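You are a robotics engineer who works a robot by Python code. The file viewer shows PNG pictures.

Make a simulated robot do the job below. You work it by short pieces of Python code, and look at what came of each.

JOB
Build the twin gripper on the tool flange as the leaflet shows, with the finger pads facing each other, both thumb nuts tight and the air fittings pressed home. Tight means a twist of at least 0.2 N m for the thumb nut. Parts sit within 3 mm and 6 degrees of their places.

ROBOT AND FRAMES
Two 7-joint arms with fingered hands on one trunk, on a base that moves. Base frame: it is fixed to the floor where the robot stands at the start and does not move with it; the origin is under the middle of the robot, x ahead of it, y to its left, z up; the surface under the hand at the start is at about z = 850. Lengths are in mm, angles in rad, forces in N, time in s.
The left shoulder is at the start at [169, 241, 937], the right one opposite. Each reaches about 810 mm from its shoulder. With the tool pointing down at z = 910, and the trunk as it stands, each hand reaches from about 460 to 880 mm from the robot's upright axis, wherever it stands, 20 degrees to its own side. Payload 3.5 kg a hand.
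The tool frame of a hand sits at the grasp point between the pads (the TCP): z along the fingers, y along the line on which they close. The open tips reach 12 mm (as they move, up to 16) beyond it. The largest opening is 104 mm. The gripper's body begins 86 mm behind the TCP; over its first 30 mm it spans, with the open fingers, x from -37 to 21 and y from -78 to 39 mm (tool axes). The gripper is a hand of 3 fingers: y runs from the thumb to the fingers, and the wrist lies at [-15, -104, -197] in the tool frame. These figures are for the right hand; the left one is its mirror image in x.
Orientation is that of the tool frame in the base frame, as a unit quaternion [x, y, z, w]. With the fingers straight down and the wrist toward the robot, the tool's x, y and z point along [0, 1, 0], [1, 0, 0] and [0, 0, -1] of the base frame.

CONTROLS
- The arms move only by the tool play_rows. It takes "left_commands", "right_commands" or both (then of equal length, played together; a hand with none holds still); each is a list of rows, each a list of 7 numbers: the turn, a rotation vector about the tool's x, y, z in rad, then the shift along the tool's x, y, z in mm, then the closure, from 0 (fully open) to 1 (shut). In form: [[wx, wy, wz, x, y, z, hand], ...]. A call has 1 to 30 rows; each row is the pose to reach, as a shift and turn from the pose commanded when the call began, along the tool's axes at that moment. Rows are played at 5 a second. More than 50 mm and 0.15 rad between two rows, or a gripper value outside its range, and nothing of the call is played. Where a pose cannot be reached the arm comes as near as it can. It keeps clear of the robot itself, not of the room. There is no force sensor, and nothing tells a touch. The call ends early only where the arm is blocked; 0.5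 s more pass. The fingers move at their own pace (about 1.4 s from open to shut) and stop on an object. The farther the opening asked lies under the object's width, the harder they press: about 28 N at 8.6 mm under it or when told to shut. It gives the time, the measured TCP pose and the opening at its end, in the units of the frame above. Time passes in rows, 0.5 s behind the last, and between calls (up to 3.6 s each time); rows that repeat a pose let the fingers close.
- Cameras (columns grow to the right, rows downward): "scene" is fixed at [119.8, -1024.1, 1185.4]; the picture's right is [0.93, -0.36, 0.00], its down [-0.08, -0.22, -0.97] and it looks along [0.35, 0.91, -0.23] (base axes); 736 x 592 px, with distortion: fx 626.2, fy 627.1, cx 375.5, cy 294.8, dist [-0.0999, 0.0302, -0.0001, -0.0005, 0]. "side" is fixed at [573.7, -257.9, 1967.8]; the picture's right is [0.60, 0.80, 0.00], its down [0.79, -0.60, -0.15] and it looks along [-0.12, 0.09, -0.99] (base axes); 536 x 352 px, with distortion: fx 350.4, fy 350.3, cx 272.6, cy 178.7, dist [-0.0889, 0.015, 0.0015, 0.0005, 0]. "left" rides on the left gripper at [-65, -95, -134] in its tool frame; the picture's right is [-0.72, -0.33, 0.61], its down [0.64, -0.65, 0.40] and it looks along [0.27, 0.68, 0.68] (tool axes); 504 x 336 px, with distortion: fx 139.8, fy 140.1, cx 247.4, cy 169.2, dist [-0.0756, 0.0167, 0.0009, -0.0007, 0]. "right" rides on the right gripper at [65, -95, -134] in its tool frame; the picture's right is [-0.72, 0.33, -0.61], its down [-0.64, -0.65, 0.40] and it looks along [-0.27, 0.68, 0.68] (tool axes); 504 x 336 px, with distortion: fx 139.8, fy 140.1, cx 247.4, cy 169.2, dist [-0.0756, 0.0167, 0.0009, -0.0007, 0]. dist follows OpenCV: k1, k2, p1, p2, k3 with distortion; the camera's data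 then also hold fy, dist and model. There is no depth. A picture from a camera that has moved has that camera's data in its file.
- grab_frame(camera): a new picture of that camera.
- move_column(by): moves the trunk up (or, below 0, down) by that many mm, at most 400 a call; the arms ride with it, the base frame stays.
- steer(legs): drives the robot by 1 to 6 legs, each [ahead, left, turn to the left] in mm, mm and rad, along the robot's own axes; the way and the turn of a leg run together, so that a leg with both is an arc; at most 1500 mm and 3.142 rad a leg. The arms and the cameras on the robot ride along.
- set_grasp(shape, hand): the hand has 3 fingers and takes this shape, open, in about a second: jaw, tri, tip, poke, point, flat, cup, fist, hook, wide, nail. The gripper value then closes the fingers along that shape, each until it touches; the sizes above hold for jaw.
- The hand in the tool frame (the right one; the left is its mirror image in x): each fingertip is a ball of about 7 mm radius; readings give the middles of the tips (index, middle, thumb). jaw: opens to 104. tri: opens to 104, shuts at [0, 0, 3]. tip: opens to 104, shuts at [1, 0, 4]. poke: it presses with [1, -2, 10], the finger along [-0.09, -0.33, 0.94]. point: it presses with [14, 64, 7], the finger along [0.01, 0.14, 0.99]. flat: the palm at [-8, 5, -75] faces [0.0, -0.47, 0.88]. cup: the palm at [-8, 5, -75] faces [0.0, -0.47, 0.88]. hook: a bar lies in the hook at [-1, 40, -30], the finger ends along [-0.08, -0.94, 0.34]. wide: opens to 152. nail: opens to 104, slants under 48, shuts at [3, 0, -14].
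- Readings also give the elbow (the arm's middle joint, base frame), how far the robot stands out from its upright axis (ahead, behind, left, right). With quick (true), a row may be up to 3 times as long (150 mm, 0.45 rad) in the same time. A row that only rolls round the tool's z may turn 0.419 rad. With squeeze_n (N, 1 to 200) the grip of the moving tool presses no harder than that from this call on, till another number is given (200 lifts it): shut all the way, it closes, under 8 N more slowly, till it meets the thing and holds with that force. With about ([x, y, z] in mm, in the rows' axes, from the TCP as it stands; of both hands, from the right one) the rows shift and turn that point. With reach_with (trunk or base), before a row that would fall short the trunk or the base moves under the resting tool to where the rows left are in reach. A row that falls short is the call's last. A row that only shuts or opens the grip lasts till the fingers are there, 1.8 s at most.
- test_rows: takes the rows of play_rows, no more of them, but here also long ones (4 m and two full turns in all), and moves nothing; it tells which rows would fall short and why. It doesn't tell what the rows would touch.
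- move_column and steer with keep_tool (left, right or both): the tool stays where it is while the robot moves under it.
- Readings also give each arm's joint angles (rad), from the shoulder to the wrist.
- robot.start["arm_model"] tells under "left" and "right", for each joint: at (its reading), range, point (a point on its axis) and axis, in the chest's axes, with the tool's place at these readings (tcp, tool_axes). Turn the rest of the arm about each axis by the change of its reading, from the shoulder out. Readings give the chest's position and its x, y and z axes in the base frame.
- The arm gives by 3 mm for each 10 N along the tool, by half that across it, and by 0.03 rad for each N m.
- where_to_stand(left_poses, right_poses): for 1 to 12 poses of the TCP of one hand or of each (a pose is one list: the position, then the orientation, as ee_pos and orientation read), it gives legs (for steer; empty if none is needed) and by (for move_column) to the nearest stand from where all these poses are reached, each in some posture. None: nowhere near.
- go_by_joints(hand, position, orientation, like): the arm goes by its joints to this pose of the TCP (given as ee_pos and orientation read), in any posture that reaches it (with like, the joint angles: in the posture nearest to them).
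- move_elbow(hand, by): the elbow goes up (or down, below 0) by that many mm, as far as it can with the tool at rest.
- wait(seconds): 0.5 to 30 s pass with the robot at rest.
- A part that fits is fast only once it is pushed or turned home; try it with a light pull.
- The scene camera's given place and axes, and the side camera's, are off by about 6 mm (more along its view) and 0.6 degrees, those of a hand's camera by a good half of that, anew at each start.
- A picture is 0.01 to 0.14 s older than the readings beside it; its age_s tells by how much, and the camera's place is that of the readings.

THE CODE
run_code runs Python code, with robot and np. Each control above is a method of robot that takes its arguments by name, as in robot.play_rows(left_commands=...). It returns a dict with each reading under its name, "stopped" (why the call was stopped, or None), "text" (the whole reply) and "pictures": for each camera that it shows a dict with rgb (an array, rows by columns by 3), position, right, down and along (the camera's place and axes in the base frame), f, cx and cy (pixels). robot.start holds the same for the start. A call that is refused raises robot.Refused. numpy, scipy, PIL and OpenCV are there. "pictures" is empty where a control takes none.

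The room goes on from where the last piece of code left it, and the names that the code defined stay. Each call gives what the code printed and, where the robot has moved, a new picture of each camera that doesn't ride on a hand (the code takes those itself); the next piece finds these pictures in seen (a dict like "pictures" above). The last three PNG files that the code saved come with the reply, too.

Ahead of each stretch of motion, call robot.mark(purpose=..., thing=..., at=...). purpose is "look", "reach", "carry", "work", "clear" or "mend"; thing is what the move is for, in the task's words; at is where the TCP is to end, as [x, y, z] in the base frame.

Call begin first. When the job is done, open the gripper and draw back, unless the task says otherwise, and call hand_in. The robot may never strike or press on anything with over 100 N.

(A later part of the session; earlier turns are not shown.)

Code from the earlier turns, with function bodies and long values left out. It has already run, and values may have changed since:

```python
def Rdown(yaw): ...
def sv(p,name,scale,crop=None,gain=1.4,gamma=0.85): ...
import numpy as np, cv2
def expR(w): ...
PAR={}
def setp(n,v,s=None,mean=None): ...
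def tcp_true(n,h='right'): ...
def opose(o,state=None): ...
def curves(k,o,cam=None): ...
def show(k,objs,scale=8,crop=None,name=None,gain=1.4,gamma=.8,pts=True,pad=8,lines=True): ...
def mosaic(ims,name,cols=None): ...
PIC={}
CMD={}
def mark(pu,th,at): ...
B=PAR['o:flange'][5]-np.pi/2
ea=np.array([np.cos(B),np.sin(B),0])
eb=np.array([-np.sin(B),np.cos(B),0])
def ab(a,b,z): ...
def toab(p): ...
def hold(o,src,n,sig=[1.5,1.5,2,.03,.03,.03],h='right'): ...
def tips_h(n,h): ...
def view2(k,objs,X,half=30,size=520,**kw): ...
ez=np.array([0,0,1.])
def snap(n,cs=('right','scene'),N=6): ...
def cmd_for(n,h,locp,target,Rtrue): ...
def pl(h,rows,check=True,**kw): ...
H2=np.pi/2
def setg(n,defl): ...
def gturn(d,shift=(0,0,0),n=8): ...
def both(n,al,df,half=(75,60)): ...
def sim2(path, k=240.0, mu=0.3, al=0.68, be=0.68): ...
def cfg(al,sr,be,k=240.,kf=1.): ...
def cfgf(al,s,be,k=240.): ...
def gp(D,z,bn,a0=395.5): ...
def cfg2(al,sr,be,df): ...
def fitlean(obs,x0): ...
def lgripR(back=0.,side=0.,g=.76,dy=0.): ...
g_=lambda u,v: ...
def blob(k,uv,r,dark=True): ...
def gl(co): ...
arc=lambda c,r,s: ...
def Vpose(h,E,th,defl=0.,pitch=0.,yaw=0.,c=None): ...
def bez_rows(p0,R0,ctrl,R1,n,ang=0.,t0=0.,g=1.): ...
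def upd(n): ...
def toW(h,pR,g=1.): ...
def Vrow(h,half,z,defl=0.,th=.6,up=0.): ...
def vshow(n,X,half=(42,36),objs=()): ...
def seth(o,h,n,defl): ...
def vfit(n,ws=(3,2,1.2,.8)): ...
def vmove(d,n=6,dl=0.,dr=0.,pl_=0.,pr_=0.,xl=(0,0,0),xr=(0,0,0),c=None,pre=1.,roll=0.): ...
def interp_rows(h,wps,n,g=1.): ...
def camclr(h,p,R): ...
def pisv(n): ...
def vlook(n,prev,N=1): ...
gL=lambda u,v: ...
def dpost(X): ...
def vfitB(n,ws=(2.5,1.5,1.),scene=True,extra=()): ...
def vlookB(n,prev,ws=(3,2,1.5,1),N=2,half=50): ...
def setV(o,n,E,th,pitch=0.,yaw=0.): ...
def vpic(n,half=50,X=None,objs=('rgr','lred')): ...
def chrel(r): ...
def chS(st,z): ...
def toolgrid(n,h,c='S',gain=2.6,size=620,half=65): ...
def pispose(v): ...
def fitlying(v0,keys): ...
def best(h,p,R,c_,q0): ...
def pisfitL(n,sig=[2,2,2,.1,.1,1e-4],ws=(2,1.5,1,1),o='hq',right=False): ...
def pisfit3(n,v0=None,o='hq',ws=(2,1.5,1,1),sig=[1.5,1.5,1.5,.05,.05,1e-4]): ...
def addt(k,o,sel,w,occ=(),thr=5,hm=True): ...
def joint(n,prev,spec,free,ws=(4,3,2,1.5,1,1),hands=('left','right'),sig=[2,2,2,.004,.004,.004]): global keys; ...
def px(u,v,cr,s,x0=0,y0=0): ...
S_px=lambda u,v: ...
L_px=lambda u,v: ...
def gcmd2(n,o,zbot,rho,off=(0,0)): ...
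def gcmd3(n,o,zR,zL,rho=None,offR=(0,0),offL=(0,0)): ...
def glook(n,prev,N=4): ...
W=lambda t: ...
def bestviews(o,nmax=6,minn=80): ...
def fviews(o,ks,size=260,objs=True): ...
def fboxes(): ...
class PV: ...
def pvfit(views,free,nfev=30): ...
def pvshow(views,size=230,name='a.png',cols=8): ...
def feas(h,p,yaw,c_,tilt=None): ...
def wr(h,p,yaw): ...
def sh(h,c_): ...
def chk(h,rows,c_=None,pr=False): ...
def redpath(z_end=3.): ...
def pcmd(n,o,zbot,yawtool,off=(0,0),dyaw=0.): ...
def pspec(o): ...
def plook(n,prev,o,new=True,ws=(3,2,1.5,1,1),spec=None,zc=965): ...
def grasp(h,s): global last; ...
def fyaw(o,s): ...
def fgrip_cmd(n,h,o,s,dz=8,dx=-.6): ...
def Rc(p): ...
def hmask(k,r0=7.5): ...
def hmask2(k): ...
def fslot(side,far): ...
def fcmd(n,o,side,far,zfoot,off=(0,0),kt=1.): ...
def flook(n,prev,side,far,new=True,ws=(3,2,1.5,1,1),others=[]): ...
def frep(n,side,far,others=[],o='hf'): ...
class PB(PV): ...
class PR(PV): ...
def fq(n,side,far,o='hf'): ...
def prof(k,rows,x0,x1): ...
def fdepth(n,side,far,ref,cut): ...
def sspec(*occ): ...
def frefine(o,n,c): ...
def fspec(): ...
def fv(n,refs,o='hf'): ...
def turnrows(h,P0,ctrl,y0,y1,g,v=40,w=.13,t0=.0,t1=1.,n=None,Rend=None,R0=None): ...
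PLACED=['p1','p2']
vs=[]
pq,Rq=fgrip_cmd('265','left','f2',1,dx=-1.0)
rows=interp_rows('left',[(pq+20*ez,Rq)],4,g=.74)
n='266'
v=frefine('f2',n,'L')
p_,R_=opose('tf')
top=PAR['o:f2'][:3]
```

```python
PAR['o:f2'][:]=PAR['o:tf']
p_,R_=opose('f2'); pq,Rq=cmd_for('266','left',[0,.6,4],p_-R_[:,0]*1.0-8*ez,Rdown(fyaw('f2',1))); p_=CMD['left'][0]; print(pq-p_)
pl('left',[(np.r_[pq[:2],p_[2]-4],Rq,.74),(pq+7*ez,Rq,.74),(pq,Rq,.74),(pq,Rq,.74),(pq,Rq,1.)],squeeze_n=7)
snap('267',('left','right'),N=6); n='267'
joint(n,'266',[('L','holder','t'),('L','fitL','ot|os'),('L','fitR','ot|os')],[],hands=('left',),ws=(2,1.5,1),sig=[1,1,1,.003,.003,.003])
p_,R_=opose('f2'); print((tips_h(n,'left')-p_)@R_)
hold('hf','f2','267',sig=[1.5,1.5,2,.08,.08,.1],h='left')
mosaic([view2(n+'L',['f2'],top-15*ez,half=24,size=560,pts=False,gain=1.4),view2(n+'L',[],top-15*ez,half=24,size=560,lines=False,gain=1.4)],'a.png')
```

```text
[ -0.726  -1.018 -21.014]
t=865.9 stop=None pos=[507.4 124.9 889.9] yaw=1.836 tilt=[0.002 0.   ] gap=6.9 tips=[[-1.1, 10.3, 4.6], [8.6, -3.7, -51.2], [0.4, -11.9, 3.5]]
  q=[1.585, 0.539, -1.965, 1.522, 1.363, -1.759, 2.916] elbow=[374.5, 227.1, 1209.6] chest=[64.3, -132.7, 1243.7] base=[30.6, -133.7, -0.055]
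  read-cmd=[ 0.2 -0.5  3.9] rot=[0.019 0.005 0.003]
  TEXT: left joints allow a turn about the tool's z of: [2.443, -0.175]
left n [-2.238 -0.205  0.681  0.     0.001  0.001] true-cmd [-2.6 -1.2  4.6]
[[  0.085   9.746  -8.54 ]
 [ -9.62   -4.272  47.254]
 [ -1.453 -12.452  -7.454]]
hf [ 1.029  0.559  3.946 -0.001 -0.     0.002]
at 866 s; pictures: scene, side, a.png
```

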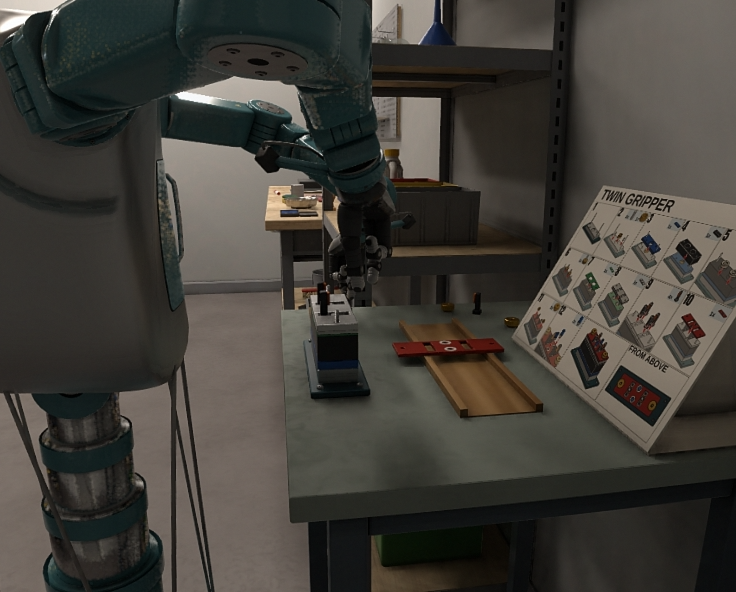

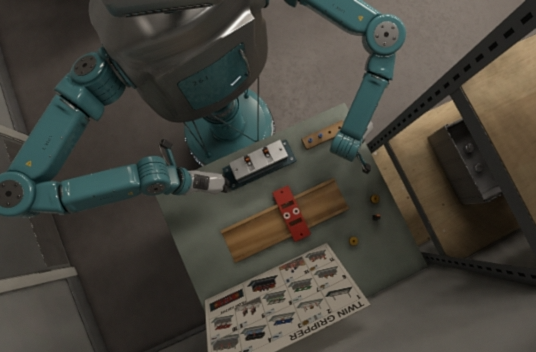

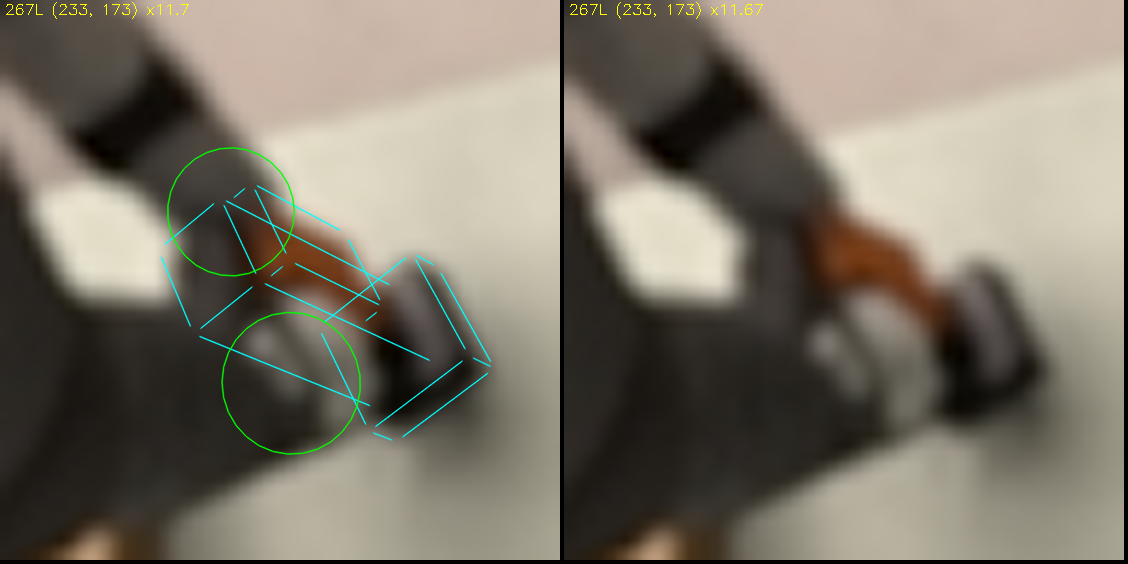

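```python
PAR['o:hf'][1]=-.6; PAR['o:hf'][3]=.03
pq,Rq=fcmd('267','hf',1,1,968,off=(0,3)); p_,R_=CMD['left']
Rq=expR([-.012,0,0])@Rq
r1=[(p_+4*ez,R_,1.),(p_+14*ez-1*eb,R_,1.)]
r2=turnrows('left',r1[-1][0],[p_+130*ez-20*eb,ab(455,70,1045),pq+50*ez+12*ea+10*eb,pq],fyaw('f2',1),B-H2,1.,Rend=Rq,R0=R_,t0=.03,t1=.93,w=.145)
rows=r1+r2; chk('left',rows); print([toab(r[0]).round().tolist() for r in rows[-6:]])
mark('carry','finger',pq-28*ez)
pl('left',rows)
setp('n:267:left',PAR['n:264:left'],[1,1,1,.003,.003,.003]) if 0 else None
snap('268',('right','left','scene'),N=8)
flook('268','264',1,1,new=False,ws=(4,3,2,1.5,1,1),others=PLACED)
```

```text
left 31 steps [12.75  0.14] err 0.0 marg 0.09 shelf 21 q [ 1.36  0.52 -1.33  1.91  1.58 -1.18 -0.42] elbow [ 313.  290. 1163.]
[[441.0, -8.0, 1031.0], [439.0, -20.0, 1028.0], [436.0, -32.0, 1024.0], [433.0, -42.0, 1016.0], [430.0, -49.0, 1006.0], [428.0, -51.0, 1000.0]]
t=873.0 stop=None pos=[ 409.8 -145.3  999.2] yaw=-1.789 tilt=[0.011 0.059] gap=5.9 tips=[[-1.1, 10.3, 4.6], [8.8, -2.4, -58.9], [0.4, -11.9, 3.5]]
  q=[1.866, 0.463, -1.918, 1.89, 1.95, -0.737, -0.515] elbow=[382.0, 202.2, 1282.9] chest=[64.7, -131.4, 1239.3] base=[30.6, -133.7, -0.055]
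  read-cmd=[ 2.  -4.3 -1.3] rot=[ 0.021 -0.001 -0.001]
  TEXT: left joints allow a turn about the tool's z of: [2.793, -0.349]
left n [-0.071 -2.148  2.546  0.026  0.001  0.005] true-cmd [ 1.6 -6.5  1.4]
right n [ 0.419 -1.475  0.28   0.005 -0.001  0.003] true-cmd [-2.  -1.4 -1.8]
foot-slot a,b: 4.89 0.82 z 964.96  tilt a,b 0.009 -0.055 yaw err 0.000
at 873 s; pictures: scene, side, a.png
```

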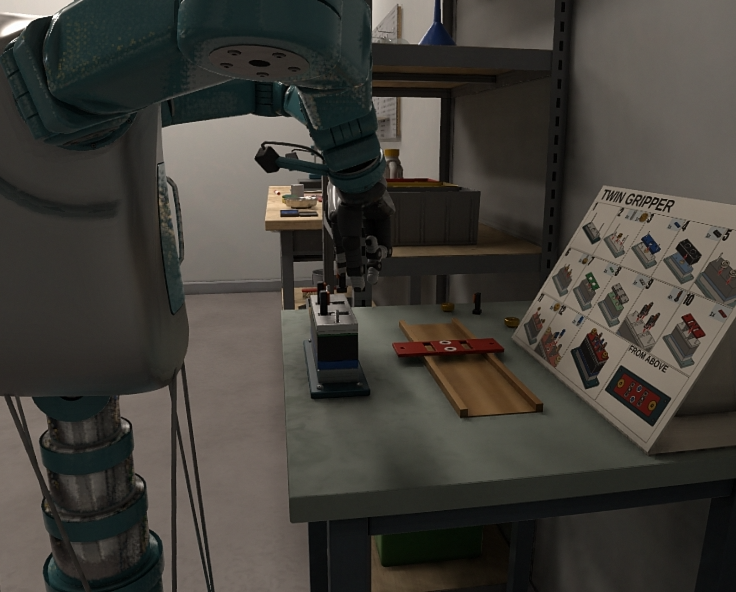

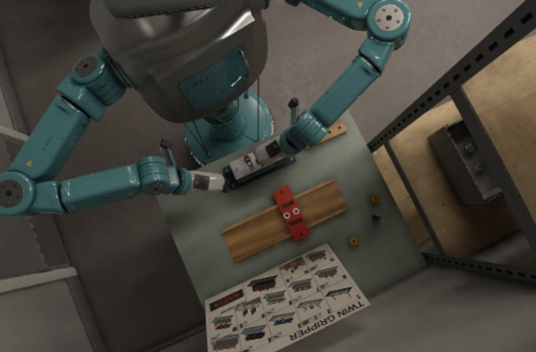

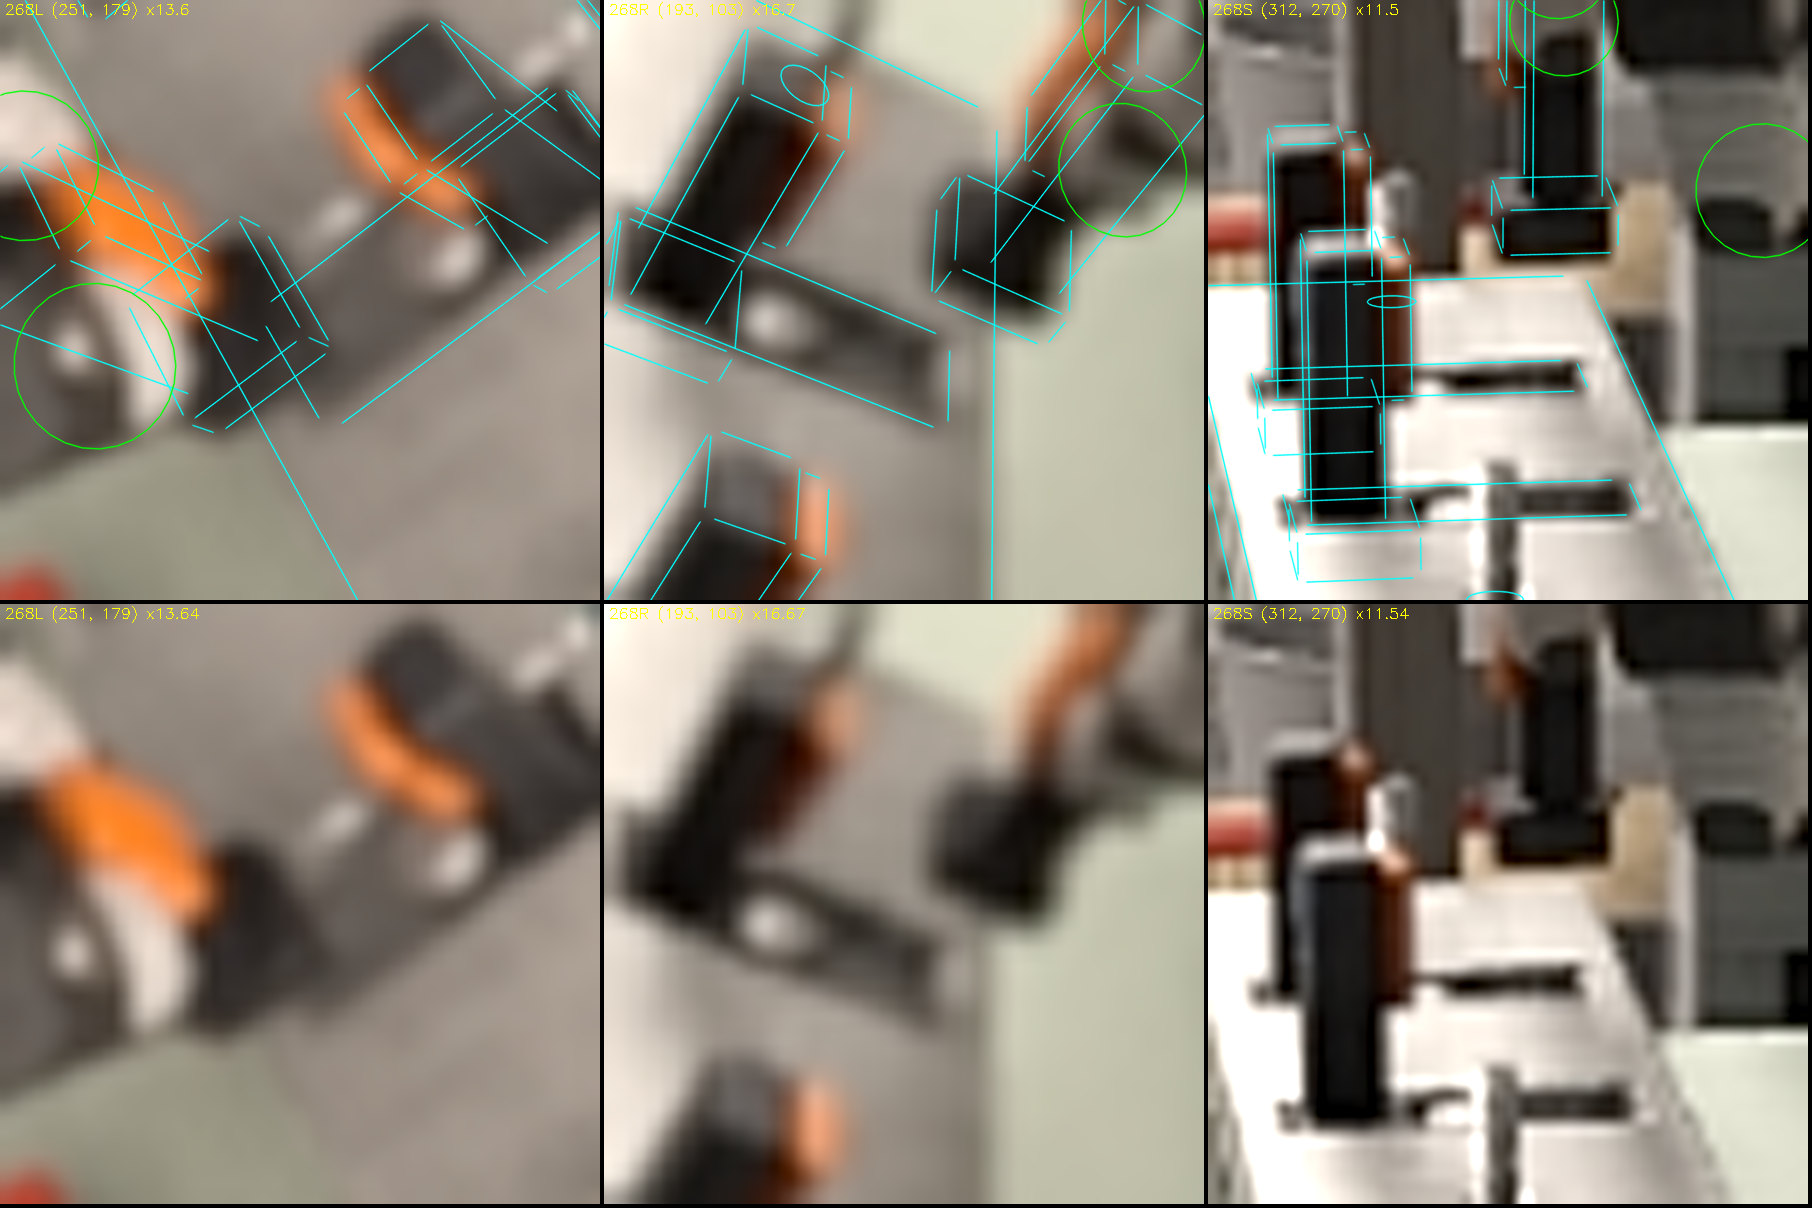

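```python
n='268'; PAR['d:finger'][[0,1,2,3,4]]=[15.3,15.3,6.2,9.4,11.2]
for k in ('248S','257S','264S','268S'): print(k,PIC[k]['f32'][313:315,316:322].mean((0,2)).round(),PIC[k]['f32'][312:314,345:351].mean((0,2)).round(),PIC[k]['f32'][302:304,341:347].mean((0,2)).round())
REF={'S':'264S','L':'264L','R':'257R'}
h1=PAR['o:hf'].copy()
for cs,fr in (('S',[0,2,4]),('L',[3,4,5]),('R',[2,4,5]),('SR',[0,2,4,5]),('SR',[0,2,3,4,5]),('SLR',[0,2,3,4,5])):
    PAR['o:hf'][:]=h1
    vs=fv(n,{c:REF[c] for c in cs})
    print(cs,round(pvfit(vs,{'o:hf':fr})),PAR['o:hf'].round(3),fq(n,1,1))
pvshow(vs,300,cols=6,name='b.png'); frep(n,1,1,PLACED)
```

```text
248S [128. 123.  60.  20.  17.  19.] [ 26.  17.  17.  57. 138. 135.] [ 28.  25.  32.  93. 146. 141.]
257S [124. 113.  57.  47.  37.   2.] [ 24.  21.  15.  54. 139. 139.] [ 27.  26.  34.  94. 144. 141.]
264S [105.  94.  41.  34.  26.   1.] [ 18.  10.  13.  48. 116. 123.] [ 21.  20.  27.  81. 126. 122.]
268S [165. 148.  64.  65.  39.   3.] [19. 13. 15. 44. 91. 87.] [ 18.  15.  21.  77. 122. 114.]
S 1016 [ 1.589 -0.6    2.87   0.03  -0.006  0.002] foot a,b: 4.09 0.91 z 963.90  tilt a,b 0.015 -0.055 yaw 0.000
L 2091 [ 1.029 -0.6    3.946 -0.051 -0.065 -0.142] foot a,b: 2.26 4.10 z 965.39  tilt a,b 0.074 -0.135 yaw -0.136
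R 2731 [ 1.029 -0.6    4.598  0.03  -0.108  0.06 ] foot a,b: 0.50 0.74 z 965.89  tilt a,b 0.116 -0.054 yaw 0.066
SR 4022 [ 2.032 -0.6    3.379  0.03  -0.008 -0.003] foot a,b: 3.58 0.87 z 964.41  tilt a,b 0.017 -0.055 yaw -0.004
SR 3684 [ 2.478 -0.6    1.849 -0.094  0.028  0.002] foot a,b: 4.57 6.06 z 963.49  tilt a,b -0.019 -0.178 yaw -0.003
SLR 6001 [ 2.766 -0.6    3.01  -0.035  0.023 -0.018] foot a,b: 4.11 3.57 z 964.28  tilt a,b -0.014 -0.120 yaw -0.022
foot-slot a,b: 4.11 3.57 z 964.28  tilt a,b -0.014 -0.120 yaw err -0.022
at 873 s; pictures: b.png, a.png
```

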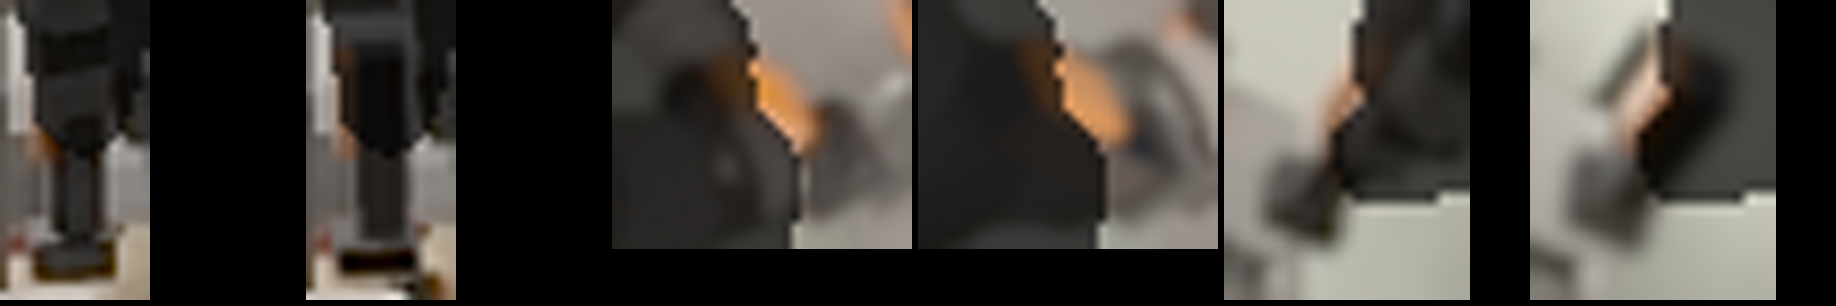

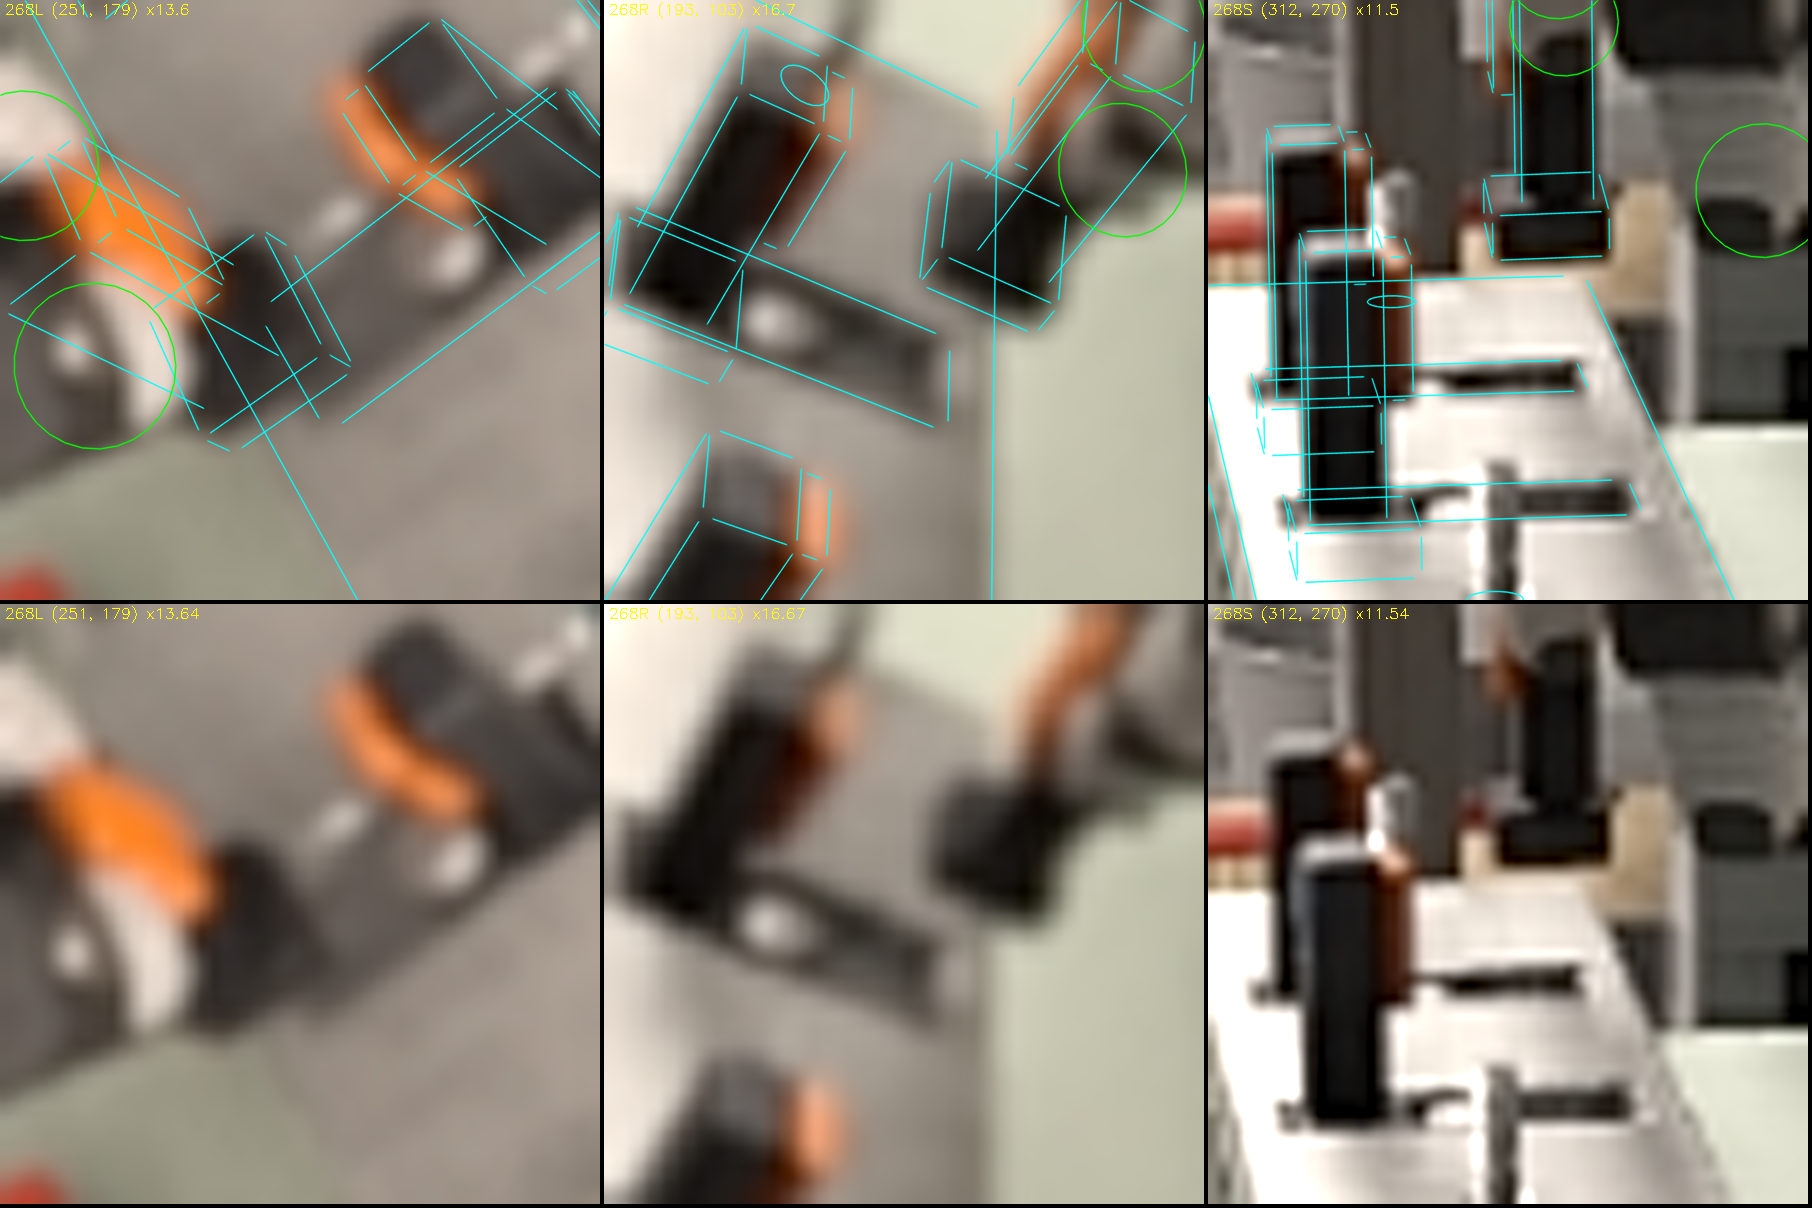

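```python
PAR['o:hf'][:]=h1
print(PAR['n:268:left'])
mosaic([show('268L',['grey','flange','red','holder','fitL','fitR','p1','p2'],3.4,crop=(130,60,504,336),pts=True)],'a.png')
```

```text
[-0.071 -2.148  2.546  0.026  0.001  0.005]
at 873 s; pictures: a.png
```

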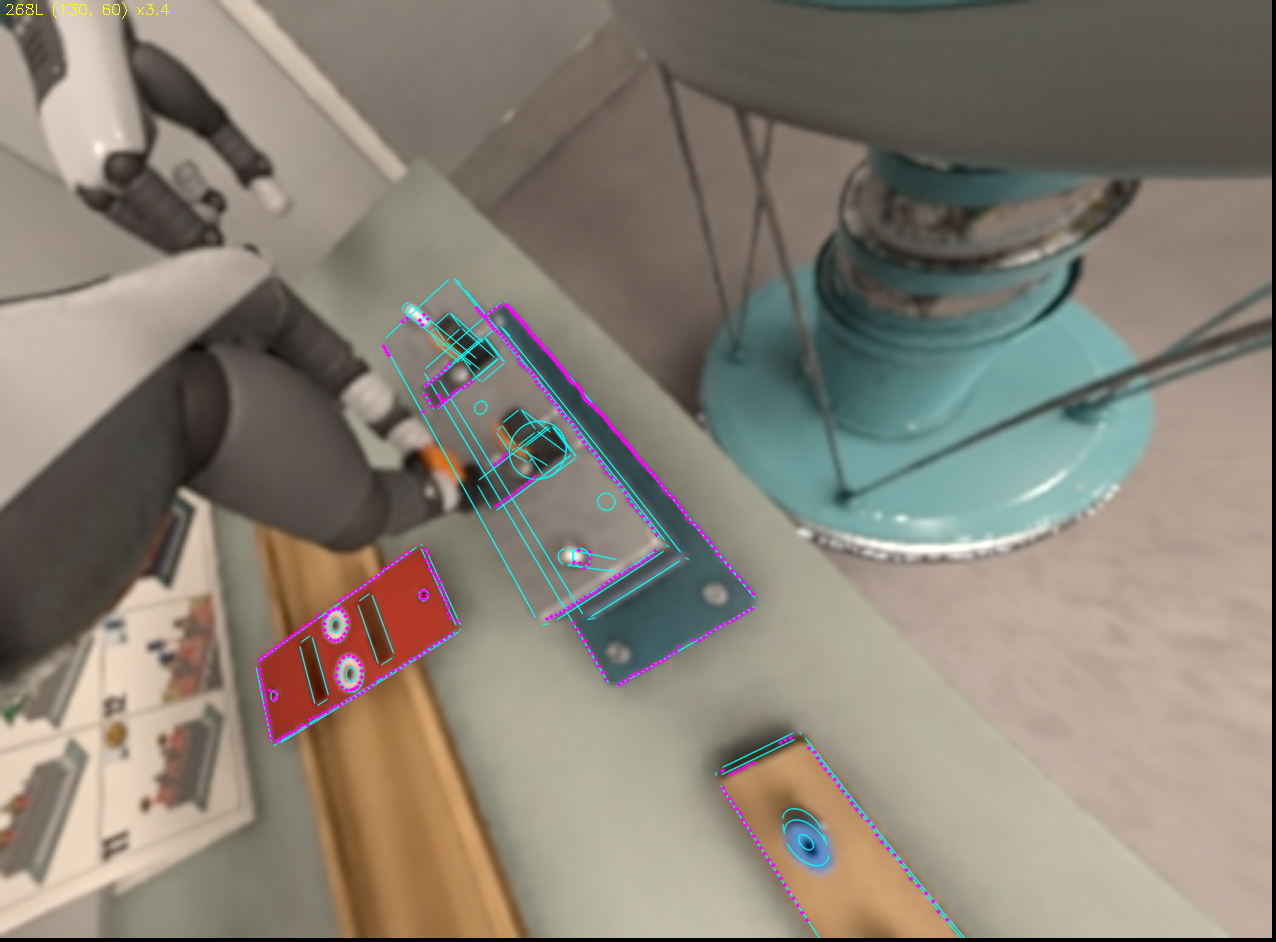

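```python
PAR['o:hf'][:]=[1.7,-.6,3.3,.005,-.003,-.01]; print(fq('268',1,1))
pq,Rq=fcmd('268','hf',1,1,951.5,off=(.2,0))
pl('left',interp_rows('left',[(pq+5*ez,Rq),(pq,Rq)],4,g=1.))
flook('269','268',1,1,others=PLACED)
n='269'; h1=PAR['o:hf'].copy()
REF={'S':'264S','L':None,'R':'257R'}
for cs,fr in (('S',[0,2,4]),('R',[2,4]),('SR',[0,2,3,4])):
    PAR['o:hf'][:]=h1
    vs=fv(n,{c:REF[c] for c in cs})
    print(cs,round(pvfit(vs,{'o:hf':fr})),PAR['o:hf'].round(3),fq(n,1,1))
PAR['o:hf'][:]=h1
```

```text
foot a,b: 4.10 1.90 z 964.40  tilt a,b 0.012 -0.080 yaw -0.011
t=874.2 stop=None pos=[ 405.8 -142.2  986. ] yaw=-1.777 tilt=[-0.002 -0.02 ] gap=5.9 tips=[[-1.1, 10.3, 4.6], [8.8, -2.4, -58.9], [0.4, -11.9, 3.5]]
  q=[1.805, 0.525, -1.916, 1.93, 1.918, -0.66, -0.543] elbow=[374.9, 220.9, 1262.4] chest=[64.9, -131.5, 1239.3] base=[30.6, -133.7, -0.055]
  read-cmd=[ 2.  -3.2 -1.8] rot=[ 0.022  0.006 -0.001]
  TEXT: left joints allow a turn about the tool's z of: [2.793, -0.175]
left n [ 0.866 -0.953  3.603  0.021  0.007  0.003] true-cmd [ 2.4 -4.6  1.8]
right n [ 0.34  -1.556  0.6    0.005 -0.001  0.003] true-cmd [-1.9 -1.7 -1.6]
foot-slot a,b: 0.19 1.76 z 951.86  tilt a,b 0.010 0.005 yaw err -0.000
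S 1452 [ 2.876 -0.6    0.464  0.005  0.027 -0.01 ] foot a,b: 0.25 1.76 z 949.04  tilt a,b -0.020 0.005 yaw -0.000
R 2241 [ 1.7   -0.6    0.794  0.005 -0.02  -0.01 ] foot a,b: -0.53 1.75 z 949.37  tilt a,b 0.027 0.005 yaw -0.000
SR 3702 [ 2.762 -0.6    0.736  0.023  0.012 -0.01 ] foot a,b: -0.28 1.01 z 949.31  tilt a,b -0.005 0.023 yaw -0.000
at 874 s; pictures: scene, side, a.png
```

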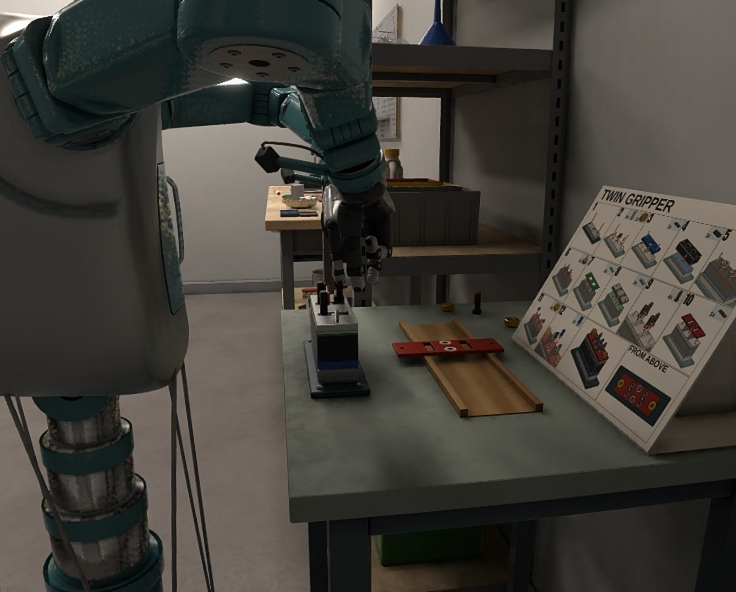

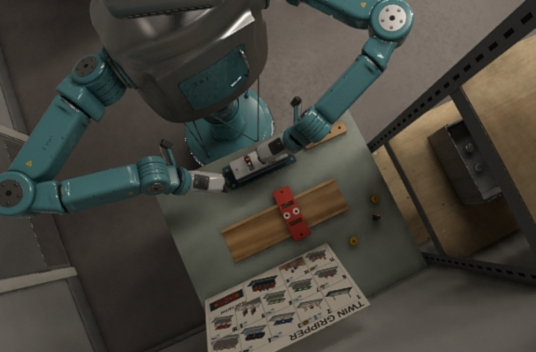

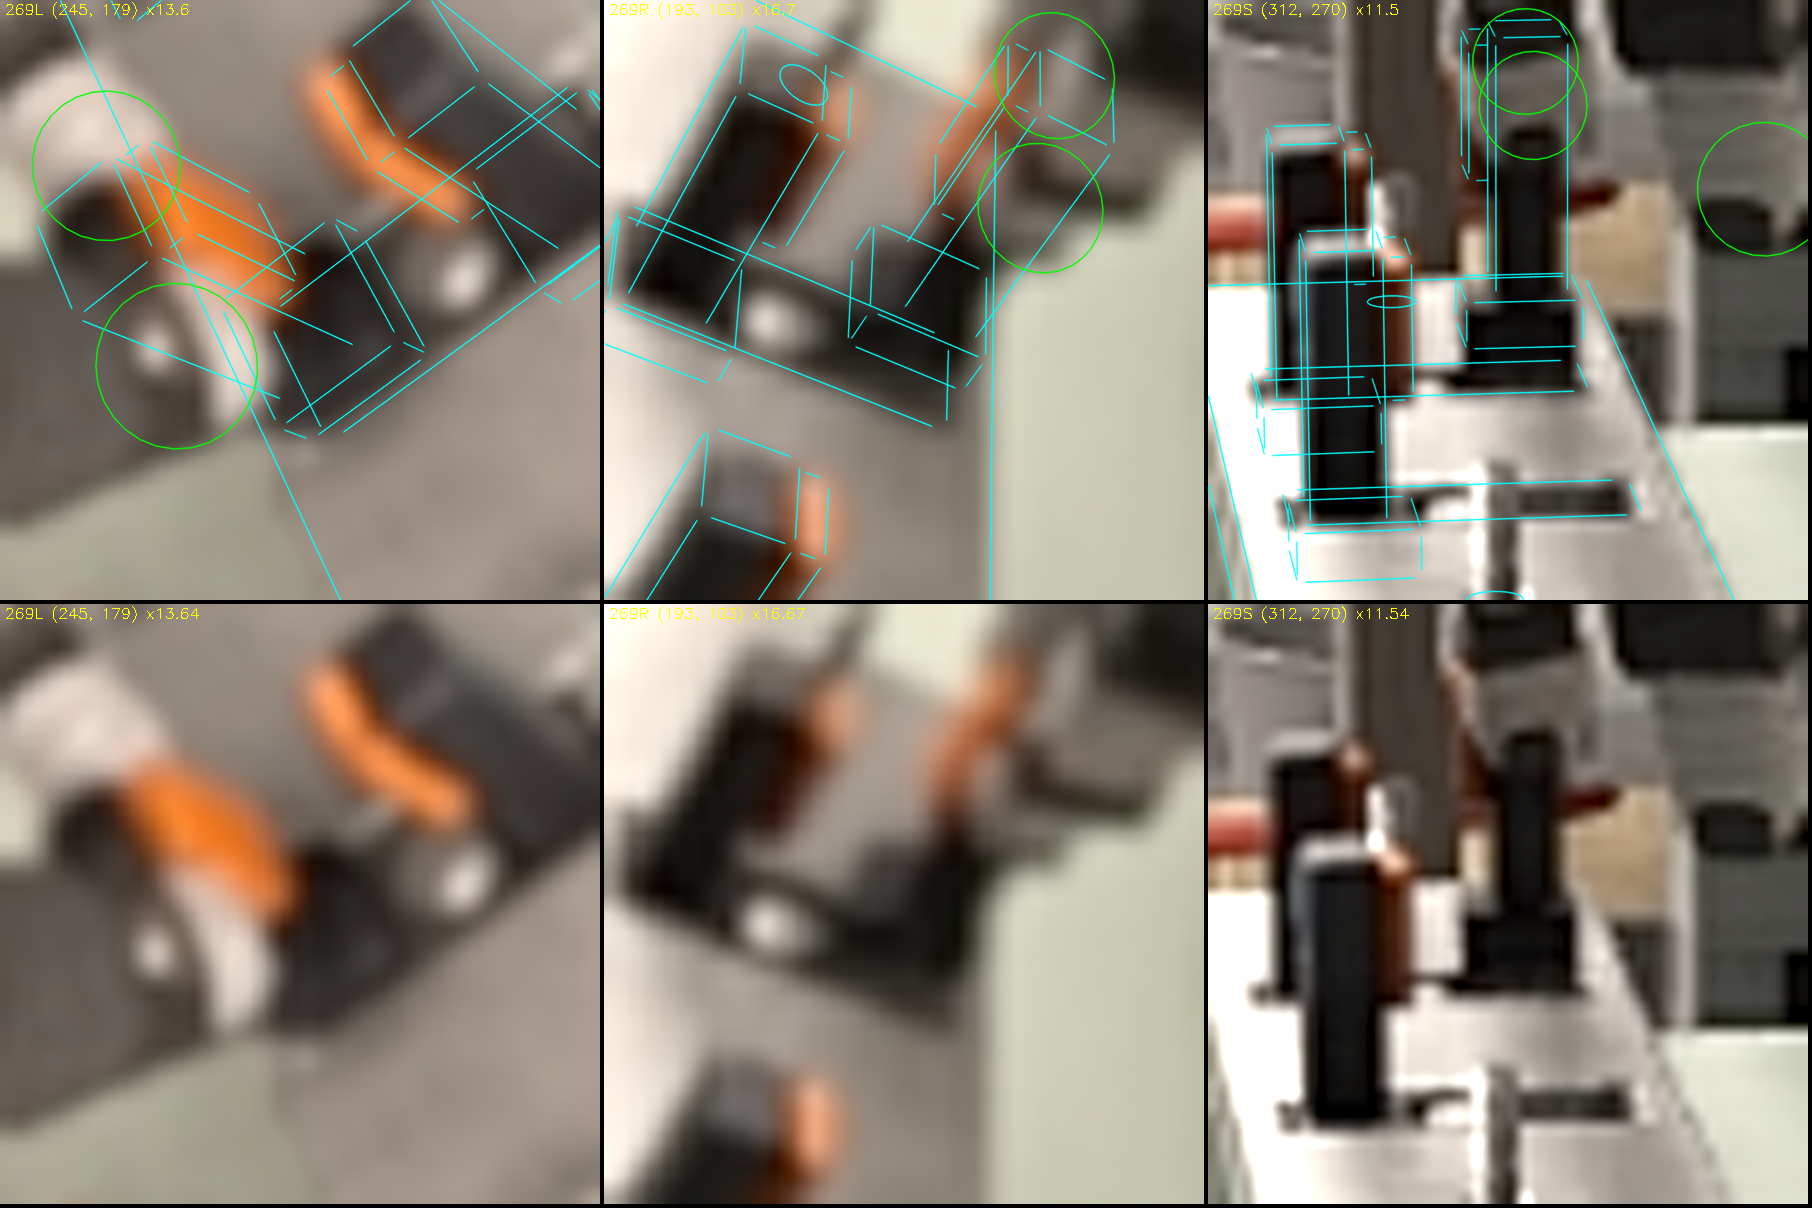

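```python
cr=(248,186,282,216); hA=np.array([1.03,-.6,3.95,.03,0,0]); PAR['o:hf'][:]=hA
ims=[show(k,['hf'],18,crop=cr,pts=False,gain=1.8,gamma=.7) for k in ('267L','268L','269L')]+[sv(PIC[k],None,18,cr,1.8,.7) for k in ('267L','268L','269L')]
mosaic(ims,'a.png',3); print(fq('269',1,1),'|',fq('268',1,1))
print(PIC['269S']['f32'][292:306,332:347].mean(2).round().astype(int))
```

```text
foot a,b: 1.00 0.74 z 952.52  tilt a,b 0.007 0.030 yaw 0.010 | foot a,b: 4.90 0.82 z 964.97  tilt a,b 0.009 -0.055 yaw -0.002
[[ 18  19  97  95  41   3   4   7   6   3  28  73  72  71  72]
 [ 21  21  93 100  45   3   4   5   5   3  28  70  69  67  67]
 [109  96  75  81  39   2   2   4   4   3  20  68  81  72  70]
 [132 100  60  56  35   5   2   3   3   5  16  44  79  74  69]
 [130  91  40  39  30   6   1   1   2  10  15  25  80  81  67]
 [128  84  10   2   4   2   2   3   2   3   1   9  81  95  61]
 [127  95  11   2   4   5   4   4   4   5   2  10  83 110  81]
 [123  93  11   2   5   4   4   4   4   4   3  10  85 118 101]
 [123 110  15   0   3   3   3   2   2   3   1  10  86 121 120]
 [106  89  11   1   4   6   5   5   6   6   5  10  74 110 110]
 [ 23  11   4   8   9   9   8   5   8   8   7  15  80 118 113]
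 [ 53  11  10  10  10  16  17  14  18  15  12  13  39  90 109]
 [ 99  81  77  71  70  75  67  62  61  48  45  50  60  82 102]
 [128 128 123 116 108 100  89  86  78  69  64  69  78  94 101]]
at 874 s; pictures: a.png
```

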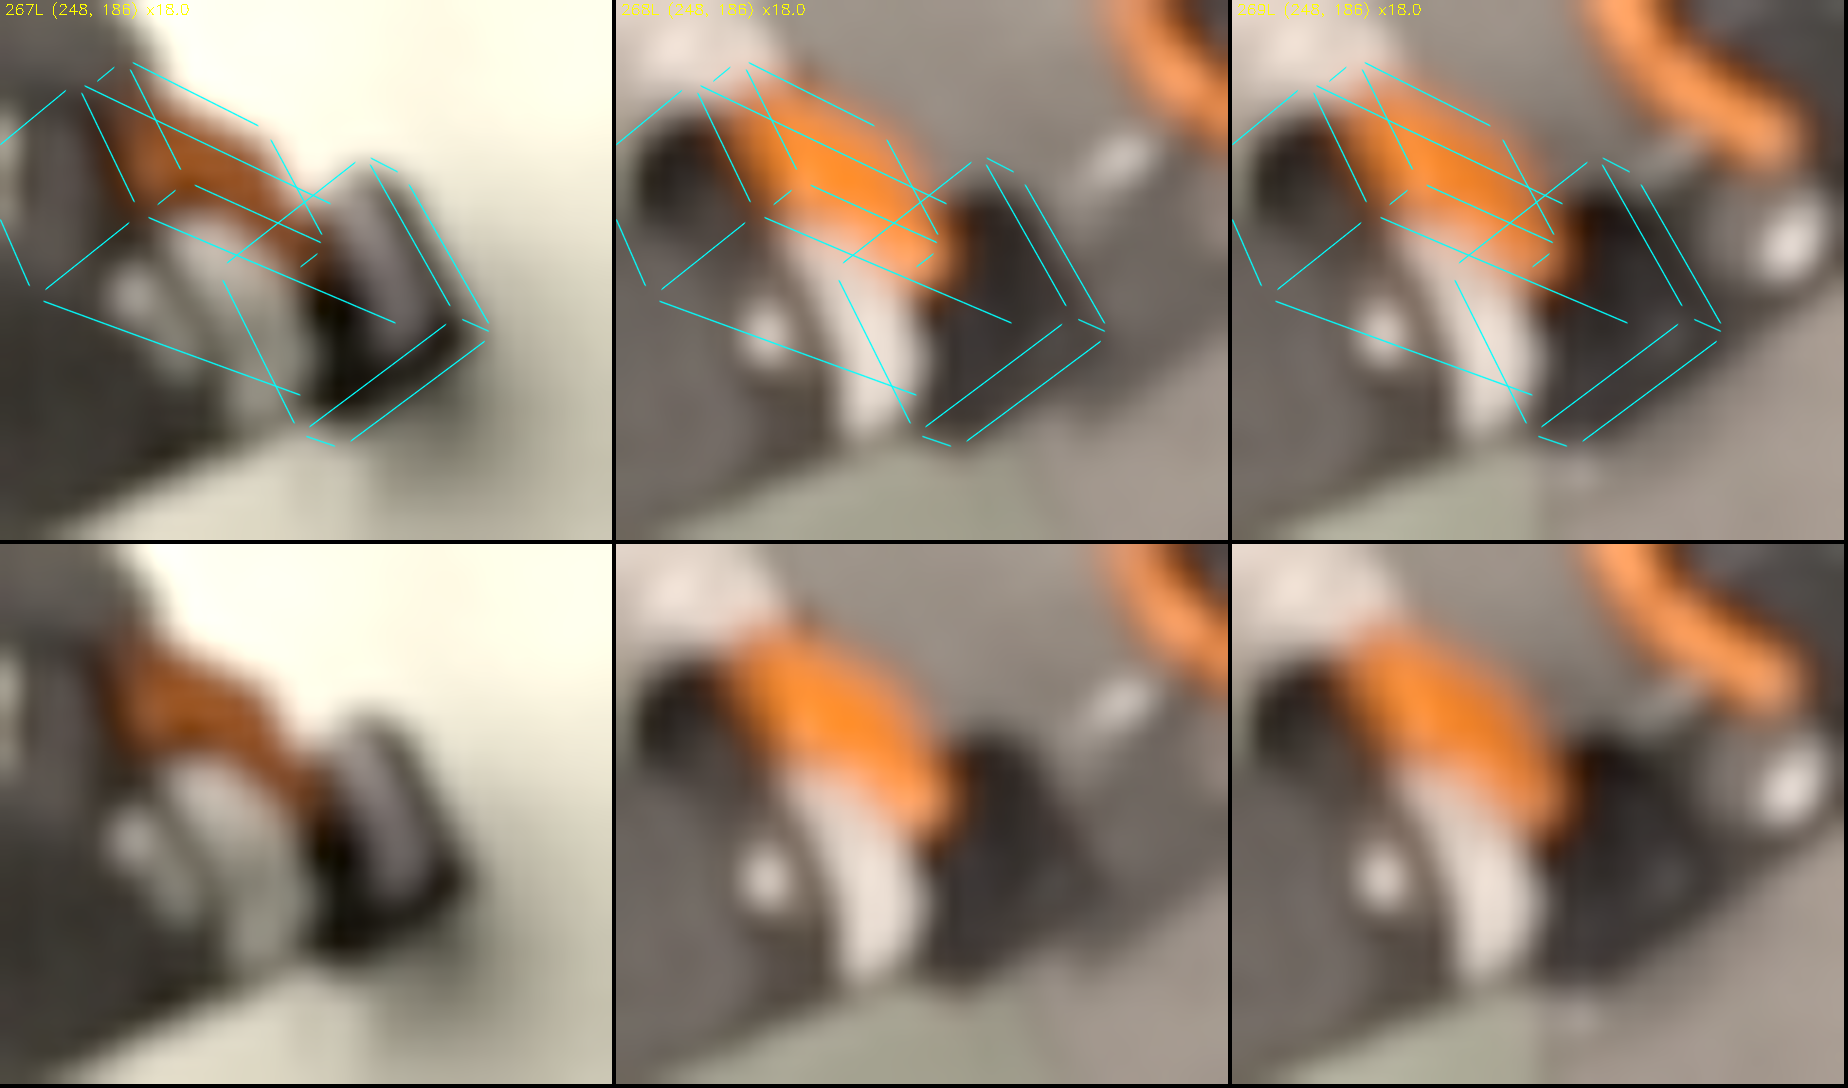

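```python
PAR['o:hf'][:]=[2.3,-.6,1.5,.015,.005,-.01]; print(fq('269',1,1))
p_,R_=CMD['left']; pq=p_+.25*ea-1.1*eb
mark('work','finger into its pocket',pq-10*ez)
pl('left',[(pq-z*ez,R_,1.) for z in (.3,2,3.5,5,6.5,7.5)])
flook('270','269',1,1,others=PLACED)
```

```text
foot a,b: -0.09 1.35 z 950.07  tilt a,b 0.002 0.015 yaw -0.000
t=875.5 stop=None pos=[ 404.8 -144.8  978.9] yaw=-1.777 tilt=[-0.002 -0.02 ] gap=5.6 tips=[[-1.1, 10.3, 4.6], [8.8, -2.4, -58.9], [0.4, -11.9, 3.5]]
  q=[1.789, 0.518, -1.925, 1.923, 1.902, -0.648, -0.541] elbow=[377.1, 216.2, 1258.8] chest=[64.8, -131.5, 1239.3] base=[30.6, -133.7, -0.055]
  read-cmd=[ 1.  -4.7 -1.4] rot=[ 0.022  0.006 -0.001]
  TEXT: left joints allow a turn about the tool's z of: [2.793, -0.175]
left n [ 1.163 -0.903  3.248  0.015  0.01   0.003] true-cmd [ 2.  -4.8  1.5]
right n [ 0.419 -1.492  0.287  0.004 -0.001  0.003] true-cmd [-1.9 -1.5 -1.9]
foot-slot a,b: -0.23 -0.24 z 942.25  tilt a,b 0.003 0.021 yaw err 0.000
at 876 s; pictures: scene, side, a.png
```

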